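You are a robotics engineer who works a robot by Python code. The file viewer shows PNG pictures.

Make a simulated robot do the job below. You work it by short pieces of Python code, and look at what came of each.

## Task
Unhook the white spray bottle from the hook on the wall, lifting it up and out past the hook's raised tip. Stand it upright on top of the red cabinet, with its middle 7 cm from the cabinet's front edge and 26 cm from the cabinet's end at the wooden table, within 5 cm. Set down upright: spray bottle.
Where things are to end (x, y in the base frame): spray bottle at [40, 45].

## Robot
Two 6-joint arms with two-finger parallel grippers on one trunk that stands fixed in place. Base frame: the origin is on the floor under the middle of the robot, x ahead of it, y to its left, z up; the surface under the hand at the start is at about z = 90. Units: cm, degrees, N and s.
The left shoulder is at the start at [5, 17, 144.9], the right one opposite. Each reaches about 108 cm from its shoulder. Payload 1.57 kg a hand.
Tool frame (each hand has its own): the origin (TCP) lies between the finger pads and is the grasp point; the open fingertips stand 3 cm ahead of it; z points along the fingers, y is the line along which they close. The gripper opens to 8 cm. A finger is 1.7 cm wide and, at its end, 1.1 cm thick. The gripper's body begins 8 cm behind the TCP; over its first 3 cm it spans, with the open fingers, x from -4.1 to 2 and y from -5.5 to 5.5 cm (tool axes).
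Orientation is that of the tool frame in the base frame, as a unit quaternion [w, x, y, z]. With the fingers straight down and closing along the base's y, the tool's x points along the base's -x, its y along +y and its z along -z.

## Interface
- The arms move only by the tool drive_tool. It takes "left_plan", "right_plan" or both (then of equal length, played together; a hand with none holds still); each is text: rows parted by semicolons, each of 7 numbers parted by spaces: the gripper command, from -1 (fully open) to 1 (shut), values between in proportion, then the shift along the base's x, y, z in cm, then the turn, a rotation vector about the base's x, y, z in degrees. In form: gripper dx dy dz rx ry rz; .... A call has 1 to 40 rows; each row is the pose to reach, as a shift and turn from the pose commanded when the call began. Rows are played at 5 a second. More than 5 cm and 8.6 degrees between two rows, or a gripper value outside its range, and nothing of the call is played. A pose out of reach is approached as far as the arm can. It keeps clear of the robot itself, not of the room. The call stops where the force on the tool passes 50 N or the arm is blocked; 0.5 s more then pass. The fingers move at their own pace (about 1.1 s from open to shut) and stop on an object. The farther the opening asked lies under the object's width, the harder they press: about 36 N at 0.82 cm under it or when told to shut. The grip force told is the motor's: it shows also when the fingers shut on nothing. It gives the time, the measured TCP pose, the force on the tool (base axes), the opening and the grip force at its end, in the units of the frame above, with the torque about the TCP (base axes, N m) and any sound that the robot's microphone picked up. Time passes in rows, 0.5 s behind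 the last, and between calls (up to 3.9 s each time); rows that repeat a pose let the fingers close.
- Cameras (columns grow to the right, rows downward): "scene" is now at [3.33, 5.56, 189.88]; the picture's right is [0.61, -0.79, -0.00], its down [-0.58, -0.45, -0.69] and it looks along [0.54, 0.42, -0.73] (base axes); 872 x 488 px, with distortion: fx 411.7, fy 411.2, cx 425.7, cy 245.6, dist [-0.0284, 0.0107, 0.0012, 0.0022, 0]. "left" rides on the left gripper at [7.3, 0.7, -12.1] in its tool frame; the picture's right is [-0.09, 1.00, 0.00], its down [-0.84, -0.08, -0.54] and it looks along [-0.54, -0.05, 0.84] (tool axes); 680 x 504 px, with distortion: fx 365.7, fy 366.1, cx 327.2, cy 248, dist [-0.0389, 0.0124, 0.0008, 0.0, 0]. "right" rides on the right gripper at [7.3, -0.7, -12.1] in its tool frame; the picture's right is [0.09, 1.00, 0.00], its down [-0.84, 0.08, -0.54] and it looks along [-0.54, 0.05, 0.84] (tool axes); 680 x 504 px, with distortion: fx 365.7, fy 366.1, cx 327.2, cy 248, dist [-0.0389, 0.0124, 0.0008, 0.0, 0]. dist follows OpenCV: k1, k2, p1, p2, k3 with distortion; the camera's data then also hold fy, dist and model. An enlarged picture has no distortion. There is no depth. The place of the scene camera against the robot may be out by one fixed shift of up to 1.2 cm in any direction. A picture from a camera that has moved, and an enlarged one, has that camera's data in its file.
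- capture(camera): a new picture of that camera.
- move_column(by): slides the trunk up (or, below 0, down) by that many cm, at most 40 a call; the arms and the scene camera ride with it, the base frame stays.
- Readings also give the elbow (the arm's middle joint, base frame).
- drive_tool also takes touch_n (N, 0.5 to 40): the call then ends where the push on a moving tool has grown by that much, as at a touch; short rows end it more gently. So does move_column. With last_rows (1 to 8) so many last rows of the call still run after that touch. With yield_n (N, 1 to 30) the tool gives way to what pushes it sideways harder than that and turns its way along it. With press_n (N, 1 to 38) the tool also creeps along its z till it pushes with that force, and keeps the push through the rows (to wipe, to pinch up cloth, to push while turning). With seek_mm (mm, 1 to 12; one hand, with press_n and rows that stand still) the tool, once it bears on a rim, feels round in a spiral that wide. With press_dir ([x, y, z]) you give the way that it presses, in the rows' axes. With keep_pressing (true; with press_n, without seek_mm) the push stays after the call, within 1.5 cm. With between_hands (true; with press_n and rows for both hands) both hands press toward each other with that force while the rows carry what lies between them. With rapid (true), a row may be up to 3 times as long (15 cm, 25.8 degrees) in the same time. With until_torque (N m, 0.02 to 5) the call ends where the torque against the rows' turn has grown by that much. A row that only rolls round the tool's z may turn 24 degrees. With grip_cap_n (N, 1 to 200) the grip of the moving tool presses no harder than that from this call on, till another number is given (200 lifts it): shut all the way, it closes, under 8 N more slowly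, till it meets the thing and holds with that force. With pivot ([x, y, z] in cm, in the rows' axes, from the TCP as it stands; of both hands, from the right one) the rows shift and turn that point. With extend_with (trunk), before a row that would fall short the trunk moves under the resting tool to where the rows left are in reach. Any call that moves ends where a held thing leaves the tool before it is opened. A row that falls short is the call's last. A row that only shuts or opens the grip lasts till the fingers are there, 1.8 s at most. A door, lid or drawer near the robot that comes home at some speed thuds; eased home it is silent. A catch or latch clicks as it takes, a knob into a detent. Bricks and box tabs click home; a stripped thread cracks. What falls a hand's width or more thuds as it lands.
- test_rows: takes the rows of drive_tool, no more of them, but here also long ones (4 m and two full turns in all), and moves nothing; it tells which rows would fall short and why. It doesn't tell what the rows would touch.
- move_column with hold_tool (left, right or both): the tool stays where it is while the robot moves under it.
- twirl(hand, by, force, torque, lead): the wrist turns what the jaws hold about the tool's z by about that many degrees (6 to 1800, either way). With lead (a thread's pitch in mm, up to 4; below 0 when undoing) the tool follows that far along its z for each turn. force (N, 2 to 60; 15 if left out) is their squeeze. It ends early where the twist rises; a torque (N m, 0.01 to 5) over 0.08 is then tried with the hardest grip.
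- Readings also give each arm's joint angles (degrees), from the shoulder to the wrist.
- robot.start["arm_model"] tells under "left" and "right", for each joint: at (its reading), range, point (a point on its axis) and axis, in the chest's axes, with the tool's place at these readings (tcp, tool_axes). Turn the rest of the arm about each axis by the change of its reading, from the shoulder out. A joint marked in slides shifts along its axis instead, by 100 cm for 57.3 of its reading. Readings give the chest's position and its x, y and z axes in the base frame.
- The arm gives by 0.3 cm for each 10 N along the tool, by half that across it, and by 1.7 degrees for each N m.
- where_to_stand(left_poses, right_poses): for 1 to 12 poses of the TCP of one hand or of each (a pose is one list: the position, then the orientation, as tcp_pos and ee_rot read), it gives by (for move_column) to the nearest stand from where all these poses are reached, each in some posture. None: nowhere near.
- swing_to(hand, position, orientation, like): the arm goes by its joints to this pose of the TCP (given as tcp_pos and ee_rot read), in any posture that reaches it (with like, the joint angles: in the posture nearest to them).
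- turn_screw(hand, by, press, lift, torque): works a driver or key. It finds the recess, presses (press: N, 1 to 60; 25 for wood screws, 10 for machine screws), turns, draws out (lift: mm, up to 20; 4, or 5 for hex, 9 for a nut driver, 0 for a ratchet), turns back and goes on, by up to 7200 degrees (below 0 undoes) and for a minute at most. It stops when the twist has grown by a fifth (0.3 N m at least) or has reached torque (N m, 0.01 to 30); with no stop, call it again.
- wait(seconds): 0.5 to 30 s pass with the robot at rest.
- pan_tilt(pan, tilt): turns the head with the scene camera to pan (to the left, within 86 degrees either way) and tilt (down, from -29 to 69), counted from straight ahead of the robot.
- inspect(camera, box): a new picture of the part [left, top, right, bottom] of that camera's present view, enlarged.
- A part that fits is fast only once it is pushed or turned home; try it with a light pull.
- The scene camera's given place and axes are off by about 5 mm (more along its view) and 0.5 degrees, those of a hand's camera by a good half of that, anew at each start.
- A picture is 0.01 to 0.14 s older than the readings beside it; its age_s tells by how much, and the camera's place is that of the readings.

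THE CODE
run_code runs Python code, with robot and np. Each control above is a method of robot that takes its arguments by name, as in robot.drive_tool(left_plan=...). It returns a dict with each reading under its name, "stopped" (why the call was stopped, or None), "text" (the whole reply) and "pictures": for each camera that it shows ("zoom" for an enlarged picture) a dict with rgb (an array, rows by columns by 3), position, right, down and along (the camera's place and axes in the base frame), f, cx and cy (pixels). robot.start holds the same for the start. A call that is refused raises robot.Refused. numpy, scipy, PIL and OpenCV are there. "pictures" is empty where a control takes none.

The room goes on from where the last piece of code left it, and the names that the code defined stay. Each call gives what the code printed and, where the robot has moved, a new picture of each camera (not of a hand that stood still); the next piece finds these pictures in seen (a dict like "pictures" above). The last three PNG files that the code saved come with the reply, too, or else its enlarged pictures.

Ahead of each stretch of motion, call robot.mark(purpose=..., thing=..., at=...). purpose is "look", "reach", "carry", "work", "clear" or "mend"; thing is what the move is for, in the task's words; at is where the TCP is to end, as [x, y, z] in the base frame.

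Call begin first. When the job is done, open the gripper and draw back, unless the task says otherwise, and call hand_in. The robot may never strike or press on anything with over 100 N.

Request:
begin()

```text
The code runs in /workdir/runs/start0.
t: 0.0
left_tcp_pos: [79.52, 16.98, 122.83]
left_ee_rot: [0.0, 0.0, 1.0, 0.0]
left_wrist_force: [-0.2, 0.9, -0.3]
left_moment: [-0.01, -0.04, -0.02]
left_width: 8.02
left_grasp_force: 0.0
left_joint angles: [0.0, 0.0, 10.7, 9.0, 0.0, -90.0, 0.0]
left_elbow: [69.05, 16.69, 144.9]
right_tcp_pos: [79.33, -16.98, 122.75]
right_ee_rot: [-0.001, 0.0, 1.0, 0.0]
right_wrist_force: [-0.3, -0.2, 0.1]
right_moment: [0.07, 0.01, -0.02]
right_width: 8.0
right_grasp_force: 0.0
right_joint angles: [0.0, 0.0, 8.6, 11.0, 0.0, -90.0, 0.0]
right_elbow: [69.46, -17.15, 144.82]
trunk travel left (down, up): [-95.4, 1.6]
chest position: [0.1, 0.04, 144.84]
chest axes: [[1.0, 0.0, -0.0009], [0.0, 1.0, 0.0], [0.0009, 0.0, 1.0]]
head pan, tilt: [37.9, 46.7]
at 0 s; pictures: scene, right, left
```

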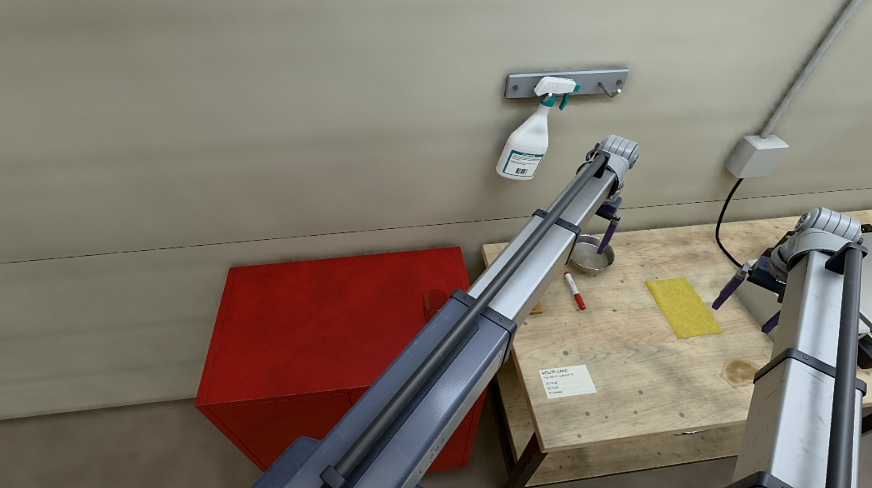

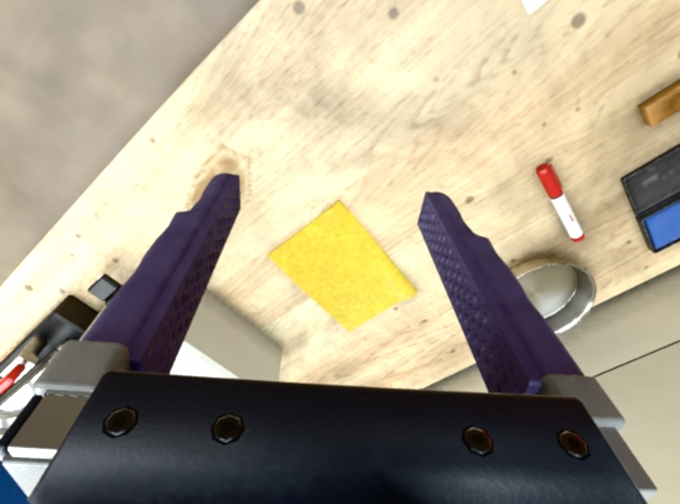

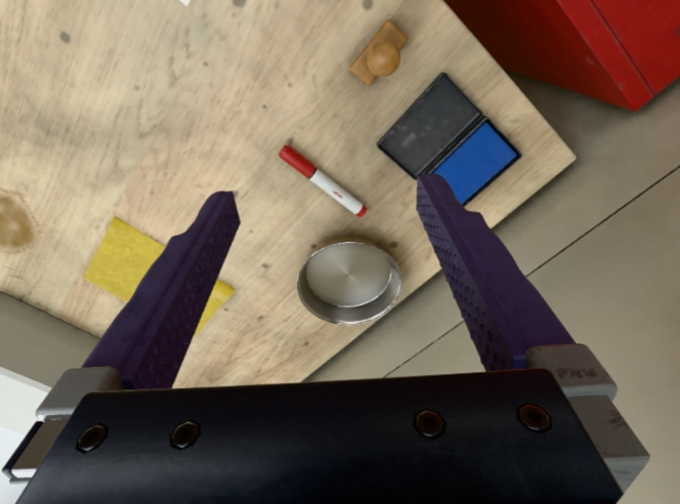

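```python
import json
s=robot.start
print(s.keys())
print(s['text'])
print(s['arm_model'])
for k,v in s['pictures'].items():
    print(k,{a:b for a,b in v.items() if a!='rgb'})
z=robot.inspect(camera='scene',box=[480,50,660,190])
print({a:b for a,b in z['pictures']['zoom'].items() if a!='rgb'}, z['pictures']['zoom']['rgb'].shape)
z0=z['pictures']['zoom']
z=robot.inspect(camera='scene',box=[520,60,630,130])
z1=z['pictures']['zoom']
z=robot.inspect(camera='scene',box=[180,220,520,480])
z2=z['pictures']['zoom']
```

```text
dict_keys(['stopped', 'text', 't', 'left_tcp_pos', 'left_ee_rot', 'left_wrist_force', 'left_moment', 'left_width', 'left_grasp_force', 'left_joint angles', 'left_elbow', 'right_tcp_pos', 'right_ee_rot', 'right_wrist_force', 'right_moment', 'right_width', 'right_grasp_force', 'right_joint angles', 'right_elbow', 'trunk travel left (down, up)', 'chest position', 'chest axes', 'head pan, tilt', 'pictures', 'arm_model'])
t: 0.0
left_tcp_pos: [79.52, 16.98, 122.83]
left_ee_rot: [0.0, 0.0, 1.0, 0.0]
left_wrist_force: [-0.2, 0.9, -0.3]
left_moment: [-0.01, -0.04, -0.02]
left_width: 8.02
left_grasp_force: 0.0
left_joint angles: [0.0, 0.0, 10.7, 9.0, 0.0, -90.0, 0.0]
left_elbow: [69.05, 16.69, 144.9]
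right_tcp_pos: [79.33, -16.98, 122.75]
right_ee_rot: [-0.001, 0.0, 1.0, 0.0]
right_wrist_force: [-0.3, -0.2, 0.1]
right_moment: [0.07, 0.01, -0.02]
right_width: 8.0
right_grasp_force: 0.0
right_joint angles: [0.0, 0.0, 8.6, 11.0, 0.0, -90.0, 0.0]
right_elbow: [69.46, -17.15, 144.82]
trunk travel left (down, up): [-95.4, 1.6]
chest position: [0.1, 0.04, 144.84]
chest axes: [[1.0, 0.0, -0.0009], [0.0, 1.0, 0.0], [0.0009, 0.0, 1.0]]
head pan, tilt: [37.9, 46.7]
{'left': {'at': [-0.01, 0.0, 10.66, 8.96, -0.04, -89.97, 0.05], 'range': [[-107.0, 107.0], [0.0, 0.0], [0.0, 14.0], [0.0, 14.0], [-164.0, 164.0], [-115.0, 115.0], [-172.0, 172.0]], 'point': [[4.87, 17.0, -10.93], [4.86, 17.0, 0.07], [51.48, 16.99, 0.12], [69.11, 16.99, 0.13], [69.11, 16.99, 0.13], [79.11, 16.99, 0.14], [79.12, 16.99, -6.36]], 'axis': [[-0.0009, 0.0, 1.0], [0.0, 0.0, 0.0], [1.0, -0.0002, 0.0009], [1.0, -0.0002, 0.0009], [-1.0, 0.0002, -0.0009], [-0.0002, -1.0, -0.0007], [-0.0015, -0.0007, 1.0]], 'slides': [False, False, True, True, False, False, False], 'tcp': [79.14, 17.0, -21.86], 'tool_axes': [[-1.0, -0.0007, -0.0015], [-0.0007, 1.0, 0.0007], [0.0015, 0.0007, -1.0]]}, 'right': {'at': [0.0, 0.0, 8.61, 11.02, 0.0, -90.0, 0.0], 'range': [[-107.0, 107.0], [0.0, 0.0], [0.0, 14.0], [0.0, 14.0], [-164.0, 164.0], [-115.0, 115.0], [-172.0, 172.0]], 'point': [[4.87, -17.0, -10.93], [4.86, -17.0, 0.07], [47.89, -17.0, 0.11], [69.12, -17.0, 0.13], [69.12, -17.0, 0.13], [79.12, -17.0, 0.14], [79.13, -17.0, -6.36]], 'axis': [[0.0009, 0.0, -1.0], [0.0, 0.0, 0.0], [1.0, 0.0, 0.0009], [1.0, 0.0, 0.0009], [1.0, 0.0, 0.0009], [0.0, -1.0, 0.0], [0.0009, 0.0, -1.0]], 'slides': [False, False, True, True, False, False, False], 'tcp': [79.14, -17.0, -21.86], 'tool_axes': [[-1.0, 0.0, -0.0009], [0.0, 1.0, 0.0], [0.0009, 0.0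, -1.0]]}}
scene {'position': array([  3.33,   5.56, 189.88]), 'right': array([ 6.138e-01, -7.895e-01, -6.000e-04]), 'down': array([-0.5752, -0.4467, -0.6853]), 'along': array([ 0.5408,  0.4209, -0.7283]), 'f': 411.7, 'cx': 425.7, 'cy': 245.6, 'fy': 411.2, 'dist': array([-0.0284,  0.0107,  0.0012,  0.0022,  0.    ]), 'model': 'radial', 'age_s': 0.049}
right {'position': array([ 72.17, -17.74, 134.9 ]), 'right': array([-9.110e-02,  9.959e-01, -6.000e-04]), 'down': array([0.837 , 0.0768, 0.5418]), 'along': array([ 0.5396,  0.0489, -0.8405]), 'f': 365.7, 'cx': 327.2, 'cy': 248.0, 'fy': 366.1, 'dist': array([-0.0389,  0.0124,  0.0008,  0.    ,  0.    ]), 'model': 'radial', 'age_s': 0.035}
left {'position': array([ 71.97,  17.61, 134.95]), 'right': array([0.091 , 0.9958, 0.    ]), 'down': array([ 0.8382, -0.0766,  0.54  ]), 'along': array([ 0.5378, -0.0491, -0.8416]), 'f': 365.7, 'cx': 327.2, 'cy': 248.0, 'fy': 366.1, 'dist': array([-0.0389,  0.0124,  0.0008,  0.    ,  0.    ]), 'model': 'radial', 'age_s': 0.021}
{'position': array([  3.33,   5.56, 189.88]), 'right': array([ 6.138e-01, -7.895e-01, -6.000e-04]), 'down': array([-0.5752, -0.4467, -0.6853]), 'along': array([ 0.5408,  0.4209, -0.7283]), 'f': 1406.2, 'cx': -60.7, 'cy': 677.5, 'age_s': 0.029} (487, 872, 3)
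at 1 s; pictures: 002_zoom.png, 003_zoom.png, 004_zoom.png
```

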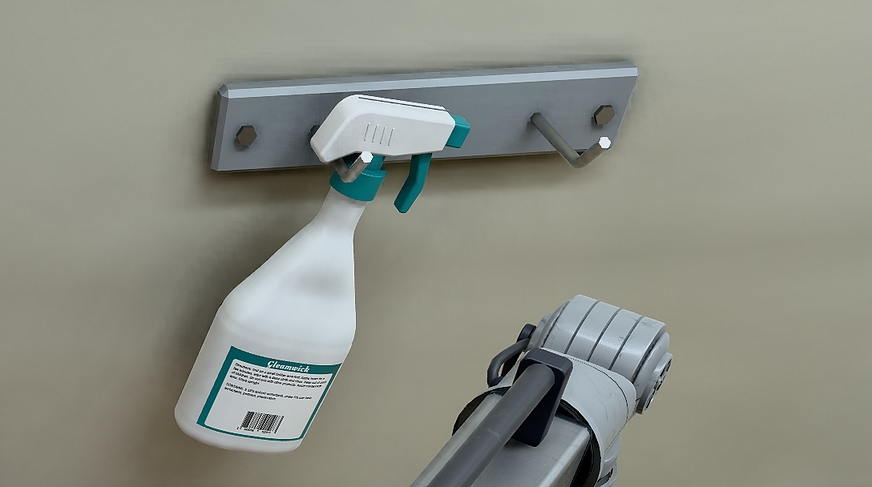

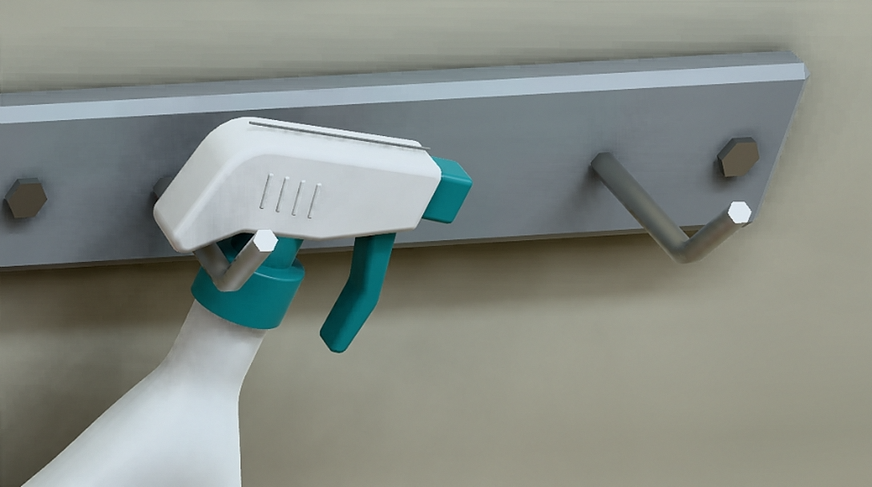

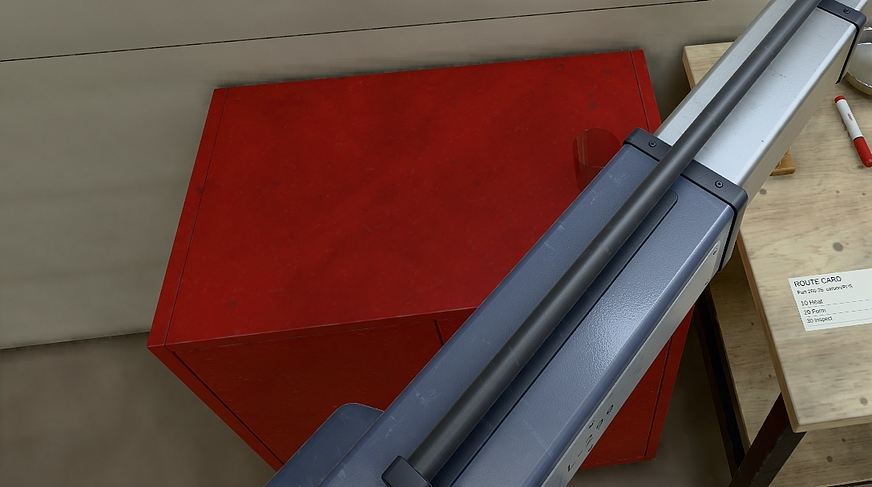

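```python
import cv2
from scipy.spatial.transform import Rotation as Rot
np.set_printoptions(precision=3,suppress=True)
def ray(p,u,v):
    fy=p.get('fy',p['f'])
    if 'dist' in p:
        K=np.array([[p['f'],0,p['cx']],[0,fy,p['cy']],[0,0,1.]])
        x,y=cv2.undistortPoints(np.array([[[u,v]]],float),K,np.array(p['dist'],float))[0,0]
    else:
        x,y=(u-p['cx'])/p['f'],(v-p['cy'])/fy
    d=x*np.array(p['right'])+y*np.array(p['down'])+np.array(p['along'])
    return np.array(p['position'],float),d/np.linalg.norm(d)
def onz(p,u,v,z):
    o,d=ray(p,u,v); return o+d*(z-o[2])/d[2]
def onplane(p,u,v,n,c):
    o,d=ray(p,u,v); return o+d*(c-o@n)/(d@n)
def proj(p,X):
    X=np.atleast_2d(X)-np.array(p['position'])
    c=np.stack([X@p['right'],X@p['down'],X@p['along']],1)
    K=np.array([[p['f'],0,p['cx']],[0,p.get('fy',p['f']),p['cy']],[0,0,1.]])
    return cv2.projectPoints(c,np.zeros(3),np.zeros(3),K,np.array(p.get('dist',np.zeros(5)),float))[0][:,0]
def tri(*obs):
    A=np.zeros((3,3));b=np.zeros(3);rs=[]
    for p,u,v in obs:
        o,d=ray(p,u,v);M=np.eye(3)-np.outer(d,d);A+=M;b+=M@o;rs.append((o,M))
    X=np.linalg.solve(A,b)
    return X,[round(float(np.linalg.norm(M@(X-o))),2) for o,M in rs]
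S=s['pictures']['scene'];L=s['pictures']['left'];Rr=s['pictures']['right']
print('table corner',tri((S,483,245),(L,577,158)))
print('marker cap',tri((S,583,308),(L,283,150),(Rr,543,166)))
print('cab back right',tri((S,460,247),(L,636,111)))
for nm,uv in dict(tbl_bl=(483,245),tbl_br=(800,216),tbl_fl=(542,450),tbl_fr=(745,424)).items(): print(nm,onz(S,*uv,90))
for zz in (80,85,90,95,100):
    print(zz,[onz(z2,*uv,zz) for uv in [(215,89),(642,50),(148,347),(470,309)]])
z3=robot.inspect(camera='scene',box=[400,270,480,330])['pictures']['zoom']
z4=robot.inspect(camera='scene',box=[690,190,872,390])['pictures']['zoom']
z5=robot.inspect(camera='left',box=[440,0,680,200])['pictures']['zoom']
```

```text
table corner (array([90.392, 48.844, 88.896]), [0.01, 0.01])
marker cap (array([85.608, 11.235, 90.474]), [0.42, 0.36, 0.15])
cab back right (array([84.798, 54.42 , 89.053]), [0.06, 0.06])
tbl_bl [89.435 48.365 90.   ]
tbl_br [172.297 -34.422  90.   ]
tbl_fl [43.195  3.135 90.   ]
tbl_fr [ 78.02  -32.561  90.   ]
80 [array([ 34.237, 117.004,  80.   ]), array([92.126, 58.941, 80.   ]), array([-0.471, 81.95 , 80.   ]), array([32.363, 49.016, 80.   ])]
85 [array([ 32.83 , 111.933,  85.   ]), array([88.085, 56.512, 85.   ]), array([-0.298, 78.474, 85.   ]), array([31.042, 47.039, 85.   ])]
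90 [array([ 31.424, 106.862,  90.   ]), array([84.045, 54.083, 90.   ]), array([-0.125, 74.998, 90.   ]), array([29.721, 45.061, 90.   ])]
95 [array([ 30.018, 101.791,  95.   ]), array([80.004, 51.654, 95.   ]), array([ 0.048, 71.522, 95.   ]), array([28.4  , 43.084, 95.   ])]
100 [array([ 28.611,  96.72 , 100.   ]), array([ 75.964,  49.225, 100.   ]), array([  0.221,  68.046, 100.   ]), array([ 27.079,  41.107, 100.   ])]
at 1 s; pictures: 005_zoom.png, 006_zoom.png, 007_zoom.png
```

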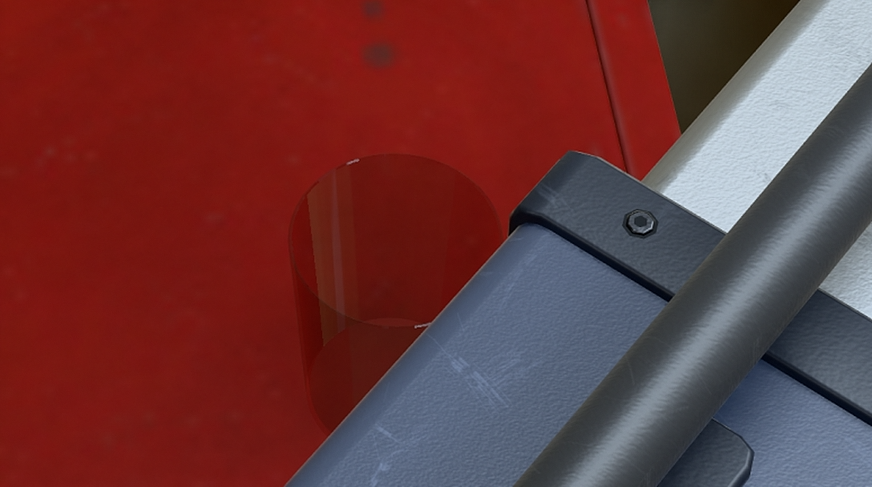

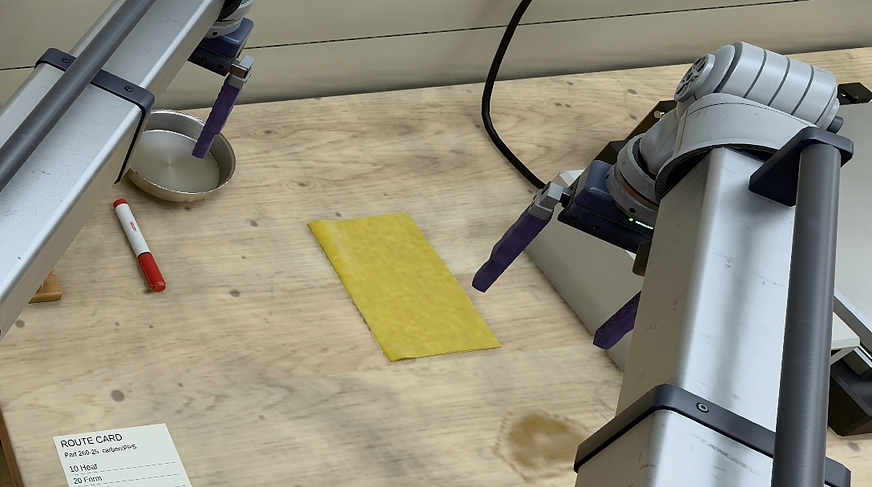

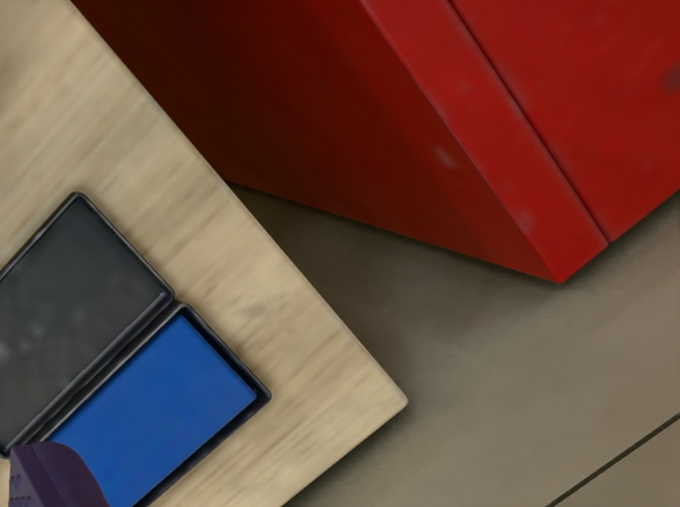

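```python
n=np.array([1,1,0])/2**.5; t=np.array([-1,1,0])/2**.5; ez=np.array([0,0,1.])
def W(X): X=np.array(X); return np.array([X@n,X@t,X[2]])
def B(a,b,c): return a*n+b*t+c*ez
print('cab',[W(onz(z2,*uv,90)) for uv in [(215,89),(642,50),(148,347),(470,309)]])
print('glass base',W(onz(z3,400,385,90)),onz(z3,400,385,90))
for h in (98,100,102,104): print('glass top',h,W(onz(z3,396,240,h)),W(onz(z3,289,240,h)))
# wall floor line
print('floor',[W(onz(S,*uv,0)) for uv in [(0,420),(195,398)]])
# wall line
for c in (96,98,100,102,104):
    print(c,[W(onplane(S,*uv,n,c)) for uv in [(0,263),(500,219),(860,189)]],[W(onplane(L,*uv,n,c)) for uv in [(680,166),(530,273)]],[W(onplane(Rr,*uv,n,c)) for uv in [(680,341),(600,375)]])
for c in (90,92,94,96,98,100):
    print('n=',c)
    for nm,(p,uv) in dict(hookbase=(z1,(603,163)),bend=(z1,(683,252)),tip=(z1,(739,212)),bendL=(z1,(226,282)),tipL=(z1,(265,241)),baseL=(z1,(165,186)),top=(z1,(245,120)),collar=(z1,(245,295)),bottom=(z0,(240,432))).items():
        print('  ',nm,W(onplane(p,*uv,n,c)))
```

```text
cab [array([97.783, 53.343, 90.   ]), array([ 97.671, -21.186,  90.   ]), array([52.943, 53.12 , 90.   ]), array([52.879, 10.848, 90.   ])]
glass base [71.143 -9.322 90.   ] [56.897 43.714 90.   ]
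glass top 98 [71.671 -9.125 98.   ] [72.121 -5.546 98.   ]
glass top 100 [ 70.248  -8.892 100.   ] [ 70.688  -5.391 100.   ]
glass top 102 [ 68.825  -8.659 102.   ] [ 69.255  -5.236 102.   ]
glass top 104 [ 67.401  -8.426 104.   ] [ 67.822  -5.081 104.   ]
floor [array([ 98.91 , 188.331,   0.   ]), array([ 98.813, 100.559,   0.   ])]
96 [array([ 96.   , 113.122, 103.051]), array([ 96.   , -32.777, 102.76 ]), array([  96.   , -158.261,  102.519])] [array([ 96.   , -26.18 , 102.854]), array([ 96.   , -42.482, 102.657])] [array([ 96.   , -50.592, 101.852]), array([ 96.   , -61.117, 101.909])]
98 [array([ 98.   , 115.609, 101.116]), array([ 98.   , -33.543, 100.818]), array([  98.   , -161.824,  100.571])] [array([ 98.   , -25.429, 100.889]), array([ 98.   , -42.73 , 100.679])] [array([ 98.   , -50.14 , 100.702]), array([ 98.   , -61.031, 100.762])]
100 [array([100.   , 118.095,  99.18 ]), array([100.   , -34.309,  98.876]), array([ 100.   , -165.388,   98.624])] [array([100.   , -24.678,  98.923]), array([100.   , -42.978,  98.702])] [array([100.   , -49.688,  99.553]), array([100.   , -60.946,  99.615])]
102 [array([102.   , 120.582,  97.244]), array([102.   , -35.075,  96.934]), array([ 102.   , -168.951,   96.676])] [array([102.   , -23.928,  96.958]), array([102.   , -43.225,  96.724])] [array([102.   , -49.237,  98.404]), array([102.   , -60.86 ,  98.468])]
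104 [array([104.   , 123.069,  95.309]), array([104.   , -35.841,  94.992]), array([ 104.   , -172.514,   94.729])] [array([104.   , -23.177,  94.992]), array([104.   , -43.473,  94.746])] [array([104.   , -48.785,  97.255]), array([104.   , -60.775,  97.32 ])]
n= 90
   hookbase [ 90.    -48.033 148.176]
   bend [ 90.    -51.915 144.876]
   tip [ 90.    -53.422 146.184]
   bendL [ 90.    -36.026 144.829]
   tipL [ 90.    -37.055 146.191]
   baseL [ 90.    -33.244 148.284]
   top [ 90.    -35.457 150.314]
   collar [ 90.    -36.792 144.321]
   bottom [ 90.    -32.015 124.509]
n= 92
   hookbase [ 92.    -49.219 147.18 ]
   bend [ 92.    -53.193 143.801]
   tip [ 92.    -54.736 145.14 ]
   bendL [ 92.    -36.925 143.753]
   tipL [ 92.    -37.978 145.147]
   baseL [ 92.    -34.076 147.29 ]
   top [ 92.    -36.341 149.369]
   collar [ 92.    -37.709 143.233]
   bottom [ 92.    -32.817 122.947]
n= 94
   hookbase [ 94.    -50.404 146.184]
   bend [ 94.    -54.471 142.726]
   tip [ 94.    -56.05  144.096]
   bendL [ 94.    -37.823 142.677]
   tipL [ 94.    -38.901 144.103]
   baseL [ 94.    -34.908 146.296]
   top [ 94.    -37.226 148.423]
   collar [ 94.    -38.625 142.144]
   bottom [ 94.    -33.62  121.386]
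n= 96
   hookbase [ 96.    -51.589 145.187]
   bend [ 96.    -55.749 141.651]
   tip [ 96.    -57.364 143.052]
   bendL [ 96.    -38.722 141.601]
   tipL [ 96.    -39.824 143.059]
   baseL [ 96.    -35.74  145.302]
   top [ 96.    -38.111 147.478]
   collar [ 96.    -39.542 141.056]
   bottom [ 96.    -34.423 119.824]
n= 98
   hookbase [ 98.    -52.774 144.191]
   bend [ 98.    -57.026 140.576]
   tip [ 98.    -58.678 142.008]
   bendL [ 98.    -39.62  140.524]
   tipL [ 98.    -40.747 142.016]
   baseL [ 98.    -36.572 144.309]
   top [ 98.    -38.996 146.533]
   collar [ 98.    -40.459 139.967]
   bottom [ 98.    -35.225 118.262]
n= 100
   hookbase [100.    -53.959 143.195]
   bend [100.    -58.304 139.501]
   tip [100.    -59.992 140.964]
   bendL [100.    -40.518 139.448]
   tipL [100.    -41.67  140.972]
   baseL [100.    -37.404 143.315]
   top [100.    -39.88  145.588]
   collar [100.    -41.375 138.879]
   bottom [100.    -36.028 116.7  ]
at 1 s; pictures: none, as the robot has not moved
```

```python
za=robot.inspect(camera='scene',box=[515,70,595,125])['pictures']['zoom']
zb=robot.inspect(camera='scene',box=[480,105,570,187])['pictures']['zoom']
def Rtool(yaw,roll=0,pitch=0):
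    # horizontal tool, camera (tool x) up
    z=np.array([1.,0,0]);x=np.array([0,0,1.]);y=np.cross(z,x)
    R0=np.stack([x,y,z],1)
    return Rot.from_euler('z',yaw,degrees=True)*Rot.from_euler('y',pitch,degrees=True)*Rot.from_euler('x',roll,degrees=True)*Rot.from_matrix(R0)
def q(R): x,y,z,w=R.as_quat(); return [float(w),float(x),float(y),float(z)]
def Rq(qq): return Rot.from_quat([qq[1],qq[2],qq[3],qq[0]])
def pose(p,R): return [float(a) for a in p]+q(R)
for P in ([pose(B(80,-37.5,139.5),Rtool(45,10))],[pose(B(93,-37.5,139.5),Rtool(45,10))],[pose(B(93,-37.5,139.5),Rtool(45,10)),pose(B(85,-38.5,144),Rtool(45,10))],[pose([40,45,108.5],Rtool(106))]):
    r=robot.where_to_stand(left_poses=P); print(r['text'])
```

```text
by: None
by: None
by: None
by: None
at 1 s; pictures: scene, 008_zoom.png, 009_zoom.png
```

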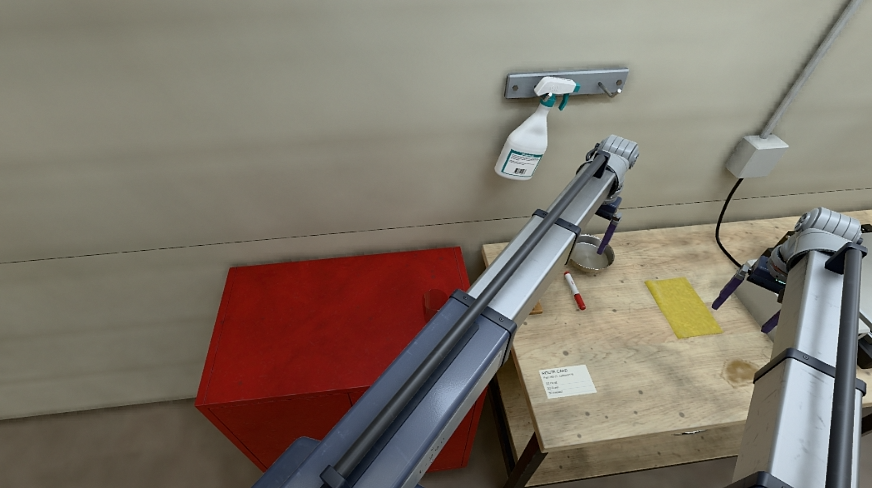

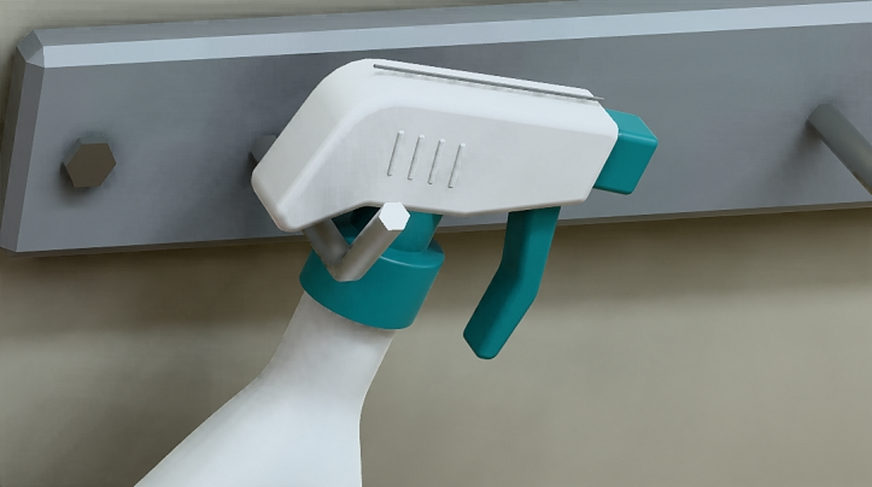

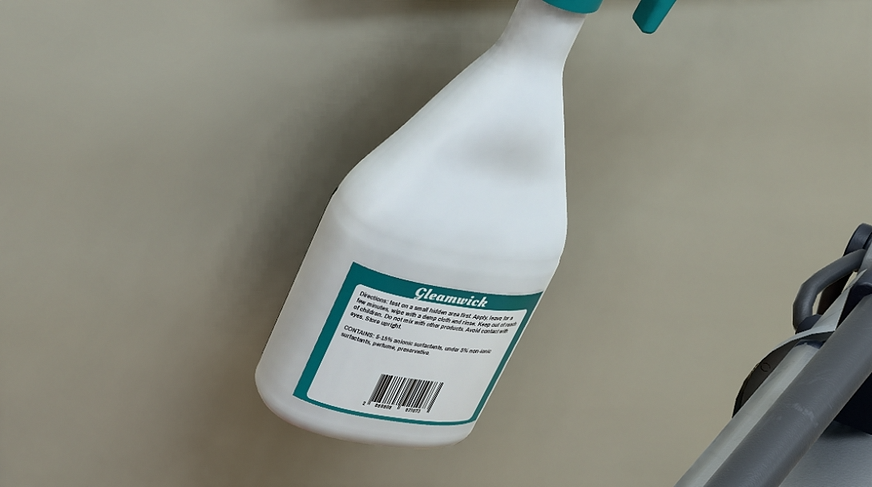

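```python
from scipy.optimize import least_squares
AM=s['arm_model']
def fk(qj,hand='left',cz=144.84):
    m=AM[hand];R=np.eye(3);p=np.zeros(3)
    pts=[]
    for i in range(7):
        a=np.array(m['axis'][i]);pt=np.array(m['point'][i]);d=np.radians(qj[i]-m['at'][i])
        pts.append(R@pt+p)
        if np.linalg.norm(a)<.5: continue
        a=a/np.linalg.norm(a)
        if m['slides'][i]: p=p+R@(a*d*100)
        else:
            Ri=Rot.from_rotvec(a*d).as_matrix(); p=p+R@(pt-Ri@pt); R=R@Ri
    C=np.array(s['chest axes']).T;c=np.array([0.1,0.04,cz])
    return C@(R@np.array(m['tcp'])+p)+c, Rot.from_matrix(C@R@np.array(m['tool_axes']).T), [C@x+c for x in pts]
def ik(p,R,x0,hand='left'):
    def f(x):
        P,RR,_=fk([x[0],0,x[1]/2,x[1]/2,x[2],x[3],x[4]],hand,x[5])
        return np.r_[P-p,(RR*R.inv()).as_rotvec()*30]
    r=least_squares(f,x0);return r.x,round(r.cost,4)
print(fk(s['left_joint angles'])[0])
for p,R in [(B(80,-37.5,139.5),Rtool(45,10)),(B(93,-37.5,139.5),Rtool(45,10)),(np.array([40,45,108.5]),Rtool(106))]:
    for x0 in ([0,18,-90,-45,90,140],[0,18,-90,-45,-90,140],[0,18,90,45,90,140]):
        print(ik(p,R,x0))
def row(g,dp,dR): return ' '.join('%.3f'%v for v in [g,*dp,*np.degrees(dR.as_rotvec())])
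p0=np.array(s['left_tcp_pos']);R0=Rq(s['left_ee_rot'])
for zz in (144.9,142,139.5):
    r=robot.test_rows(left_plan=row(-1,B(80,-37.5,zz)-p0,Rtool(45,10)*R0.inv()));print(zz,r['text'])
for dz in (-2,-5,-10,-30):
    print(dz,robot.test_rows(left_plan=f'-1 0 0 {dz} 0 0 0')['text'])
    print(dz,robot.test_rows(left_plan=f'-1 0 0 {dz} 0 0 0',right_plan=f'-1 0 0 {dz} 0 0 0')['text'])
```

```text
[ 79.348  17.038 122.909]
(array([ -2.329,  12.957, -90.   , -47.335, 259.998, 139.431]), np.float64(0.0))
(array([  -2.329,   12.957,  -90.   ,  -47.335, -100.002,  139.431]), np.float64(0.0))
(array([ -2.331,  12.957,  90.   ,  47.328,  79.998, 139.426]), np.float64(0.0))
(array([  5.293,  18.37 , -90.   , -39.713, 259.998, 139.431]), np.float64(0.0))
(array([   5.293,   18.37 ,  -90.   ,  -39.713, -100.002,  139.431]), np.float64(0.0))
(array([  5.291,  18.37 ,  90.   ,  39.706,  79.998, 139.426]), np.float64(0.0))
(array([  9.409,   0.95 , -90.   , -96.597, 269.998, 108.432]), np.float64(0.0))
(array([  9.409,   0.95 , -90.   , -96.597, -90.002, 108.432]), np.float64(0.0))
(array([  9.407,   0.951,  90.   ,  96.591,  89.998, 108.426]), np.float64(0.0))
144.9 left hand would fall short: row 1 (row 1: the arm can't take that pose from this posture; short by 25.9 cm and 154.0 degrees; another posture of the arm reaches the last pose; with extend_with the robot looks for a place from which the rows are in reach)
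142 left hand would fall short: row 1 (row 1: the arm can't take that pose from this posture; short by 23.5 cm and 154.0 degrees; no clear posture reaches the last pose from here; with extend_with the robot looks for a place from which the rows are in reach)
139.5 left hand would fall short: row 1 (row 1: the arm can't take that pose from this posture; short by 21.4 cm and 154.0 degrees; no clear posture reaches the last pose from here; with extend_with the robot looks for a place from which the rows are in reach)
-2 left hand would fall short: row 1 (row 1: the arm can't take that pose from this posture; short by 2.0 cm and 0.0 degrees; no clear posture reaches the last pose from here; with extend_with the robot looks for a place from which the rows are in reach)
-2 left hand would fall short: row 1 (row 1: the arm can't take that pose from this posture; short by 2.0 cm and 0.0 degrees; no clear posture reaches the last pose from here; with extend_with the robot looks for a place from which the rows are in reach)
right hand would fall short: row 1 (row 1: the arm can't take that pose from this posture; short by 2.0 cm and 0.0 degrees; no clear posture reaches the last pose from here; with extend_with the robot looks for a place from which the rows are in reach)
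-5 left hand would fall short: row 1 (row 1: the arm can't take that pose from this posture; short by 4.9 cm and 0.0 degrees; the last pose is in reach with the trunk moved by -5.0 cm; with extend_with the robot looks for a place from which the rows are in reach)
-5 left hand would fall short: row 1 (row 1: the arm can't take that pose from this posture; short by 4.9 cm and 0.0 degrees; the last pose is in reach with the trunk moved by -5.0 cm; with extend_with the robot looks for a place from which the rows are in reach)
right hand would fall short: row 1 (row 1: the arm can't take that pose from this posture; short by 4.9 cm and 0.0 degrees; the last pose is in reach with the trunk moved by -5.0 cm; with extend_with the robot looks for a place from which the rows are in reach)
-10 left hand would fall short: row 1 (row 1: the arm can't take that pose from this posture; short by 9.9 cm and 0.0 degrees; the last pose is in reach with the trunk moved by -10.0 cm; with extend_with the robot looks for a place from which the rows are in reach)
-10 left hand would fall short: row 1 (row 1: the arm can't take that pose from this posture; short by 9.9 cm and 0.0 degrees; the last pose is in reach with the trunk moved by -10.0 cm; with extend_with the robot looks for a place from which the rows are in reach)
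right hand would fall short: row 1 (row 1: the arm can't take that pose from this posture; short by 9.9 cm and 0.0 degrees; the last pose is in reach with the trunk moved by -10.0 cm; with extend_with the robot looks for a place from which the rows are in reach)
-30 left hand would fall short: row 1 (row 1: the arm can't take that pose from this posture; short by 29.9 cm and 0.0 degrees; the last pose is in reach with the trunk moved by -30.0 cm; with extend_with the robot looks for a place from which the rows are in reach)
-30 left hand would fall short: row 1 (row 1: the arm can't take that pose from this posture; short by 29.9 cm and 0.0 degrees; the last pose is in reach with the trunk moved by -30.0 cm; with extend_with the robot looks for a place from which the rows are in reach)
right hand would fall short: row 1 (row 1: the arm can't take that pose from this posture; short by 29.9 cm and 0.0 degrees; the last pose is in reach with the trunk moved by -30.0 cm; with extend_with the robot looks for a place from which the rows are in reach)
at 1 s; pictures: scene
```

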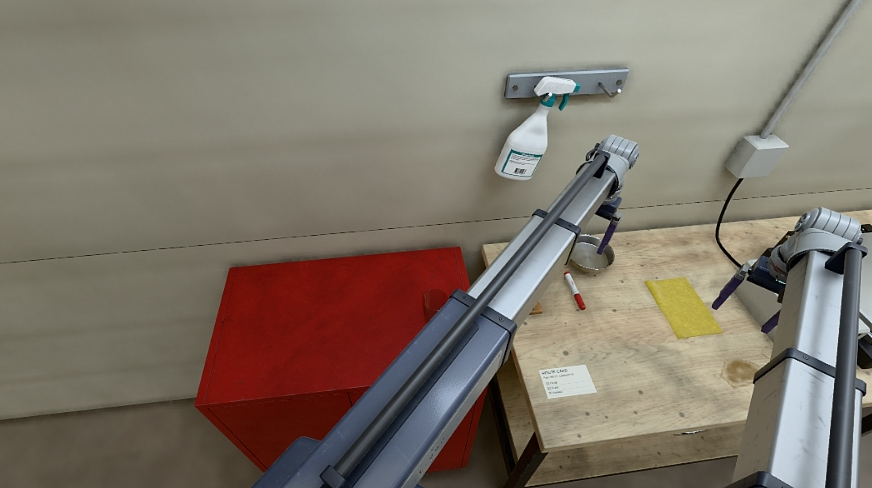

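```python
c=93.4
pairs=dict(collar_top=(za,(318,245),(445,262)),collar_bot=(za,(300,281),(412,320)),neck_top=(za,(303,293),(394,332)),neck_bot=(za,(258,375),(360,412)),shoulder=(zb,(338,187),(565,248)),bottom=(zb,(256,375),(472,430)))
for k,(p,a,b) in pairs.items():
    A=W(onplane(p,*a,n,c));Bb=W(onplane(p,*b,n,c));print(k,A,Bb,(A+Bb)/2)
print('trigger tip',W(onplane(za,482,345,n,c)),W(onplane(za,464,332,n,c)))
for k,(p,a,b,cc) in dict(seam=(za,(375,66),(602,98),93.4),labelL=(zb,(353,263),(293,394),91.5),labelR=(zb,(543,293),(476,421),91.5),labeltop=(zb,(353,263),(543,293),91.5),labelbot=(zb,(293,394),(476,421),91.5)).items():
    A=W(onplane(p,*a,n,cc));Bb=W(onplane(p,*b,n,cc));d=Bb-A;print(k,A,Bb,np.degrees(np.arctan2(d[2],d[1])))
print('label in first zoom',W(onplane(z0,231,347,n,91.5)),W(onplane(z0,197,424,n,91.5)),W(onplane(z0,341,364,n,91.5)))
print('bottom front',W(onplane(zb,370,441,n,91)))
zc=robot.inspect(camera='scene',box=[480,105,570,187])['pictures']['zoom']
```

```text
collar_top [ 93.4   -36.66  143.742] [ 93.4   -40.375 143.02 ] [ 93.4   -38.517 143.381]
collar_bot [ 93.4   -36.37  142.732] [ 93.4   -39.83  141.369] [ 93.4   -38.1   142.051]
neck_top [ 93.4   -36.528 142.375] [ 93.4   -39.393 141.045] [ 93.4  -37.96 141.71]
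neck_bot [ 93.4   -35.736 140.012] [ 93.4   -38.95  138.668] [ 93.4   -37.343 139.34 ]
shoulder [ 93.4   -30.17  133.808] [ 93.4   -41.006 129.913] [ 93.4   -35.588 131.86 ]
bottom [ 93.4   -27.787 124.319] [ 93.4   -38.653 120.196] [ 93.4   -33.22  122.258]
trigger tip [ 93.4   -42.045 140.48 ] [ 93.4   -41.424 140.909]
seam [ 93.4   -37.157 148.603] [ 93.4   -43.616 147.381] -169.2862120860097
labelL [ 91.5   -30.703 131.243] [ 91.5   -28.986 124.549] -75.6152601956112
labelR [ 91.5   -39.58  128.976] [ 91.5   -37.868 122.218] -75.78043179610292
labeltop [ 91.5   -30.703 131.243] [ 91.5   -39.58  128.976] -165.67376080575474
labelbot [ 91.5   -28.986 124.549] [ 91.5   -37.868 122.218] -165.2913667833184
label in first zoom [ 91.5   -30.683 131.213] [ 91.5   -29.046 124.43 ] [ 91.5   -39.516 128.988]
bottom front [ 91.    -32.797 121.948]
at 1 s; pictures: 027_zoom.png
```

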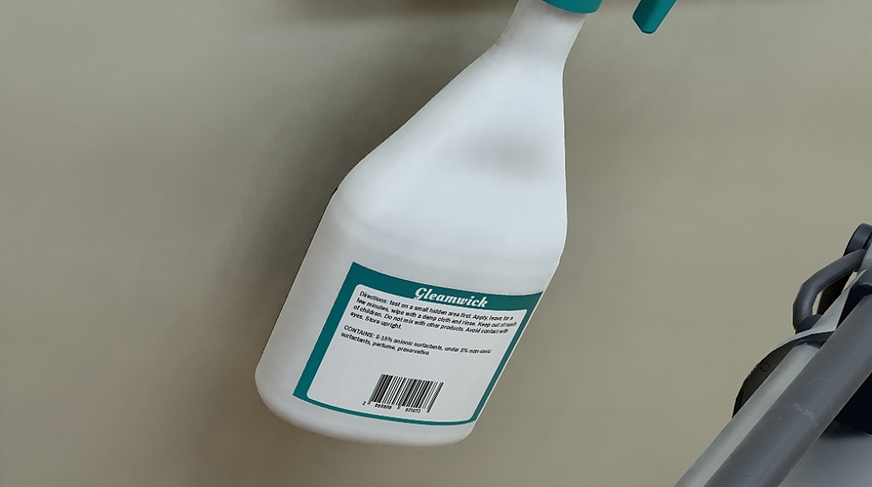

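```python
def ease(N,ramp=3):
    v=np.minimum(np.minimum(np.arange(1,N+1),np.arange(N,0,-1))/(ramp+0.),1.0)
    return np.cumsum(v)/v.sum()
def x2q(x): return [x[0],0,x[1]/2,x[1]/2,x[2],x[3],x[4]]
def q2x(qj): return np.array([qj[0],qj[2]+qj[3],qj[4],qj[5],qj[6]])
xa=q2x(s['left_joint angles'])
xb,cst=ik(B(82,-37.5,144.91),Rtool(45,14),[0,18,-90,-45,-90,144]);print(xb,cst)
N=24;rows=[];prev=(p0,R0)
g_open=1-2*4.8/8
for u in ease(N):
    P,R,_=fk(x2q(xa+(xb[:5]-xa)*u))
    rows.append(row(-1+(g_open+1)*u,P-p0,R*R0.inv()))
    print(W(P),W(P+R.apply([0,0,3]))[0].round(1),np.linalg.norm(P-prev[0]).round(2),np.degrees((R*prev[1].inv()).magnitude()).round(2));prev=(P,R)
plan1='; '.join(rows)
print(robot.test_rows(left_plan=plan1)['text'])
```

```text
[  -1.012   13.743  -90.     -46.018 -104.002  144.841] 0.0
[ 68.581 -43.774 122.916] 68.7 0.57 2.21
[ 69.431 -43.203 122.978] 69.7 1.03 4.44
[ 70.699 -42.357 123.185] 71.1 1.54 6.75
[ 71.947 -41.53  123.528] 72.6 1.54 6.85
[ 73.166 -40.732 124.004] 74.1 1.53 6.95
[ 74.345 -39.972 124.608] 75.4 1.53 7.04
[ 75.476 -39.256 125.333] 76.8 1.52 7.14
[ 76.55  -38.592 126.172] 78.1 1.52 7.23
[ 77.557 -37.987 127.116] 79.2 1.51 7.32
[ 78.491 -37.446 128.157] 80.4 1.5 7.4
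[ 79.344 -36.976 129.283] 81.4 1.49 7.49
[ 80.111 -36.581 130.483] 82.3 1.48 7.57
[ 80.785 -36.264 131.746] 83.1 1.47 7.65
[ 81.363 -36.027 133.057] 83.8 1.45 7.73
[ 81.841 -35.873 134.405] 84.4 1.44 7.81
[ 82.218 -35.803 135.776] 84.9 1.42 7.88
[ 82.49  -35.815 137.157] 85.3 1.41 7.96
[ 82.659 -35.91  138.534] 85.5 1.39 8.03
[ 82.724 -36.084 139.893] 85.6 1.37 8.1
[ 82.687 -36.334 141.223] 85.6 1.35 8.16
[ 82.552 -36.657 142.51 ] 85.5 1.33 8.22
[ 82.322 -37.048 143.742] 85.3 1.31 8.29
[ 82.117 -37.343 144.528] 85.1 0.86 5.56
[ 82.    -37.5   144.909] 85.0 0.43 2.79
every row is in reach
at 1 s; pictures: scene
```

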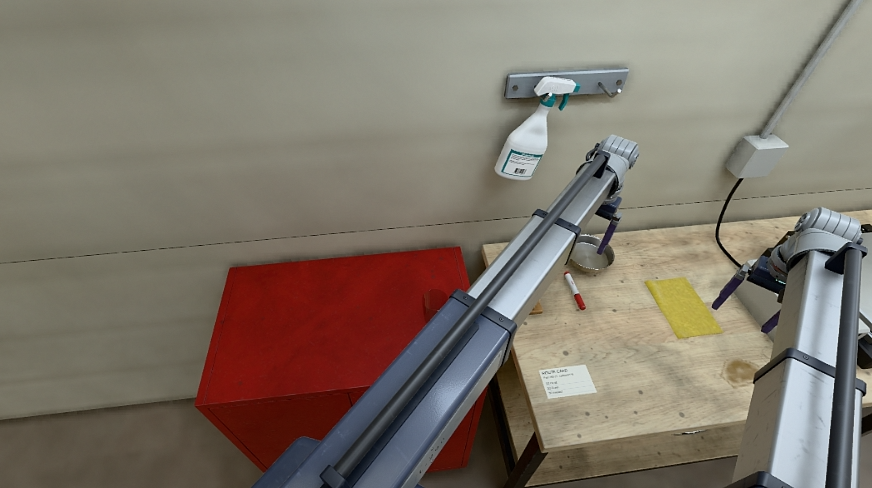

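```python
xb,cst=ik(B(80.5,-37.5,144.91),Rtool(45,14),[0,18,-90,-45,-90,144])
rows=[]
for u in ease(24):
    P,R,_=fk(x2q(xa+(xb[:5]-xa)*u))
    rows.append(row(-1+(g_open+1)*u,P-p0,R*R0.inv()))
robot.mark(purpose='reach',thing='white spray bottle',at=[float(v) for v in B(93.4,-37.5,140.2)])
r1=robot.drive_tool(left_plan='; '.join(rows));print(r1['text'],W(r1['left_tcp_pos']))
La=robot.capture(camera='left')['pictures']['left']
Laz=robot.inspect(camera='left',box=[180,0,460,240])['pictures']['zoom']
```

```text
t: 6.5
left_tcp_pos: [83.31, 30.31, 144.85]
left_ee_rot: [-0.349, 0.681, 0.19, 0.615]
left_wrist_force: [-0.3, -0.3, -0.6]
left_moment: [-0.02, -0.03, -0.02]
left_width: 4.8
left_grasp_force: 0.0
left_joint angles: [-2.1, 0.0, 7.3, 5.7, -90.1, -47.3, -104.1]
left_elbow: [57.64, 15.11, 145.02]
right_tcp_pos: [79.29, -16.97, 122.76]
right_ee_rot: [-0.001, 0.0, 1.0, 0.0]
right_wrist_force: [0.0, 0.4, -0.2]
right_moment: [0.04, 0.0, 0.01]
right_width: 8.0
right_grasp_force: 0.1
right_joint angles: [0.0, 0.0, 8.6, 11.0, 0.0, -90.1, 0.0]
right_elbow: [69.46, -17.15, 144.82]
left joints allow a turn about the tool's z of: [60.0, -270.0]
trunk travel left (down, up): [-95.4, 1.6]
chest position: [0.08, 0.04, 144.84]
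chest axes: [[1.0, 0.0, -0.0008], [0.0, 1.0, 0.0], [0.0008, 0.0, 1.0]]
head pan, tilt: [37.9, 46.7] [ 80.341 -37.477 144.85 ]
at 8 s; pictures: scene, left, 032_zoom.png
```

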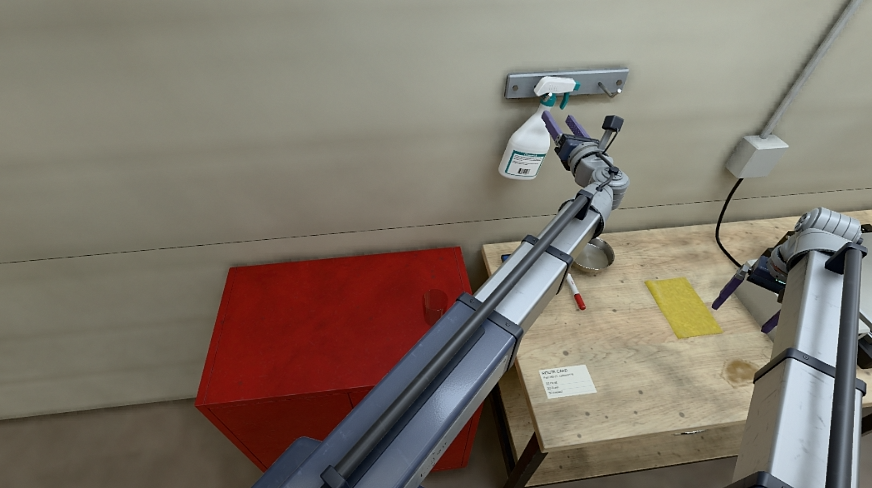

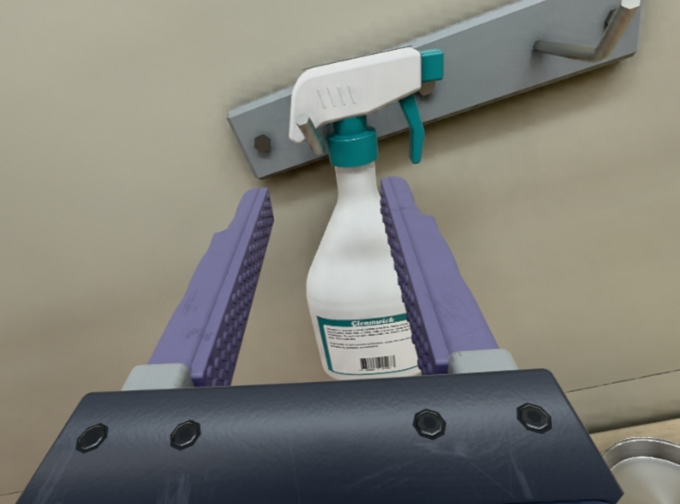

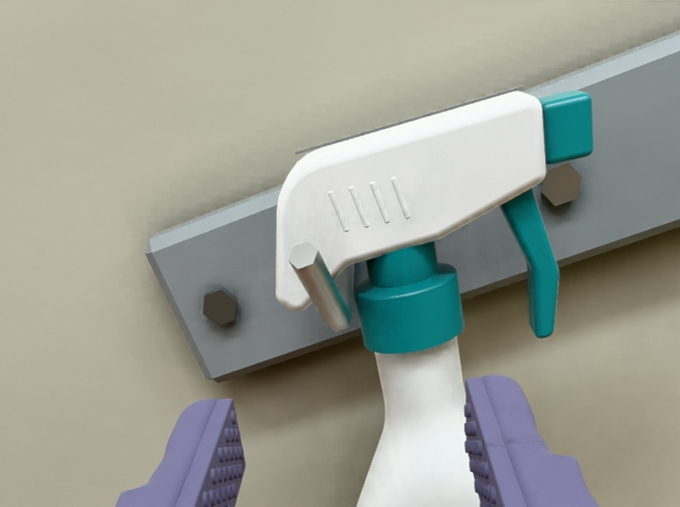

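```python
for k,o in dict(tip=[(za,393,217),(Laz,303,255)],bolt=[(za,89,165),(Laz,219,308)],rib1top=[(za,401,132),(Laz,331,192)],rib1bot=[(za,390,175),(Laz,346,231)],rib4top=[(za,462,145),(Laz,394,178)],rib4bot=[(za,451,187),(Laz,409,218)],trig=[(za,483,356),(Laz,543,336)],seamL=[(za,375,66),(Laz,297,153)],bend=[(za,342,274),(Laz,342,322)],hook2base=[(z1,603,163),(La,538,47)],hook2bend=[(z1,683,252),(La,598,53)],hook2tip=[(z1,739,212),(La,631,2)],railTL=[(za,44,67),(Laz,148,254)]).items():
    X,e=tri(*o);print(k,W(X),e)
from PIL import Image
def tealbox(p):
    im=p['rgb'].astype(int);m=(im[...,1]-im[...,0]>45)&(im[...,2]-im[...,0]>40);ys,xs=np.nonzero(m);return xs.mean().round(1),ys.mean().round(1),xs.min(),xs.max()
for i in range(6):
    rr=robot.inspect(camera='scene',box=[490,140,560,187]);print(rr.get('t'),tealbox(rr['pictures']['zoom']))
zd=robot.inspect(camera='scene',box=[480,105,570,187])['pictures']['zoom']
Lb=robot.inspect(camera='left',box=[240,190,480,390])['pictures']['zoom']
ze=robot.inspect(camera='scene',box=[515,70,615,140])['pictures']['zoom']
```

```text
tip [ 88.994 -36.702 147.103] [0.4, 0.4]
bolt [ 97.812 -31.591 144.558] [0.37, 0.37]
rib1top [ 91.732 -37.692 147.955] [0.39, 0.39]
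rib1bot [ 91.92 -37.73 146.74] [0.41, 0.41]
rib4top [ 91.597 -39.447 147.651] [0.5, 0.5]
rib4bot [ 91.908 -39.547 146.393] [0.51, 0.51]
trig [ 94.605 -42.919 140.193] [0.7, 0.7]
seamL [ 92.781 -37.051 149.189] [0.33, 0.33]
bend [ 91.543 -36.776 144.274] [0.4, 0.4]
hook2base [ 96.657 -52.499 144.995] [0.5, 0.5]
hook2bend [ 87.785 -51.086 146.002] [0.5, 0.5]
hook2tip [ 85.996 -51.297 148.135] [0.42, 0.42]
railTL [ 97.82  -29.908 147.355] [0.35, 0.35]
None (np.float64(415.2), np.float64(208.9), np.int64(225), np.int64(652))
None (np.float64(415.2), np.float64(208.8), np.int64(225), np.int64(652))
None (np.float64(415.2), np.float64(208.9), np.int64(225), np.int64(652))
None (np.float64(415.3), np.float64(208.9), np.int64(225), np.int64(652))
None (np.float64(415.1), np.float64(208.9), np.int64(225), np.int64(652))
None (np.float64(415.3), np.float64(208.8), np.int64(225), np.int64(652))
at 8 s; pictures: 040_zoom.png, 041_zoom.png, 042_zoom.png
```

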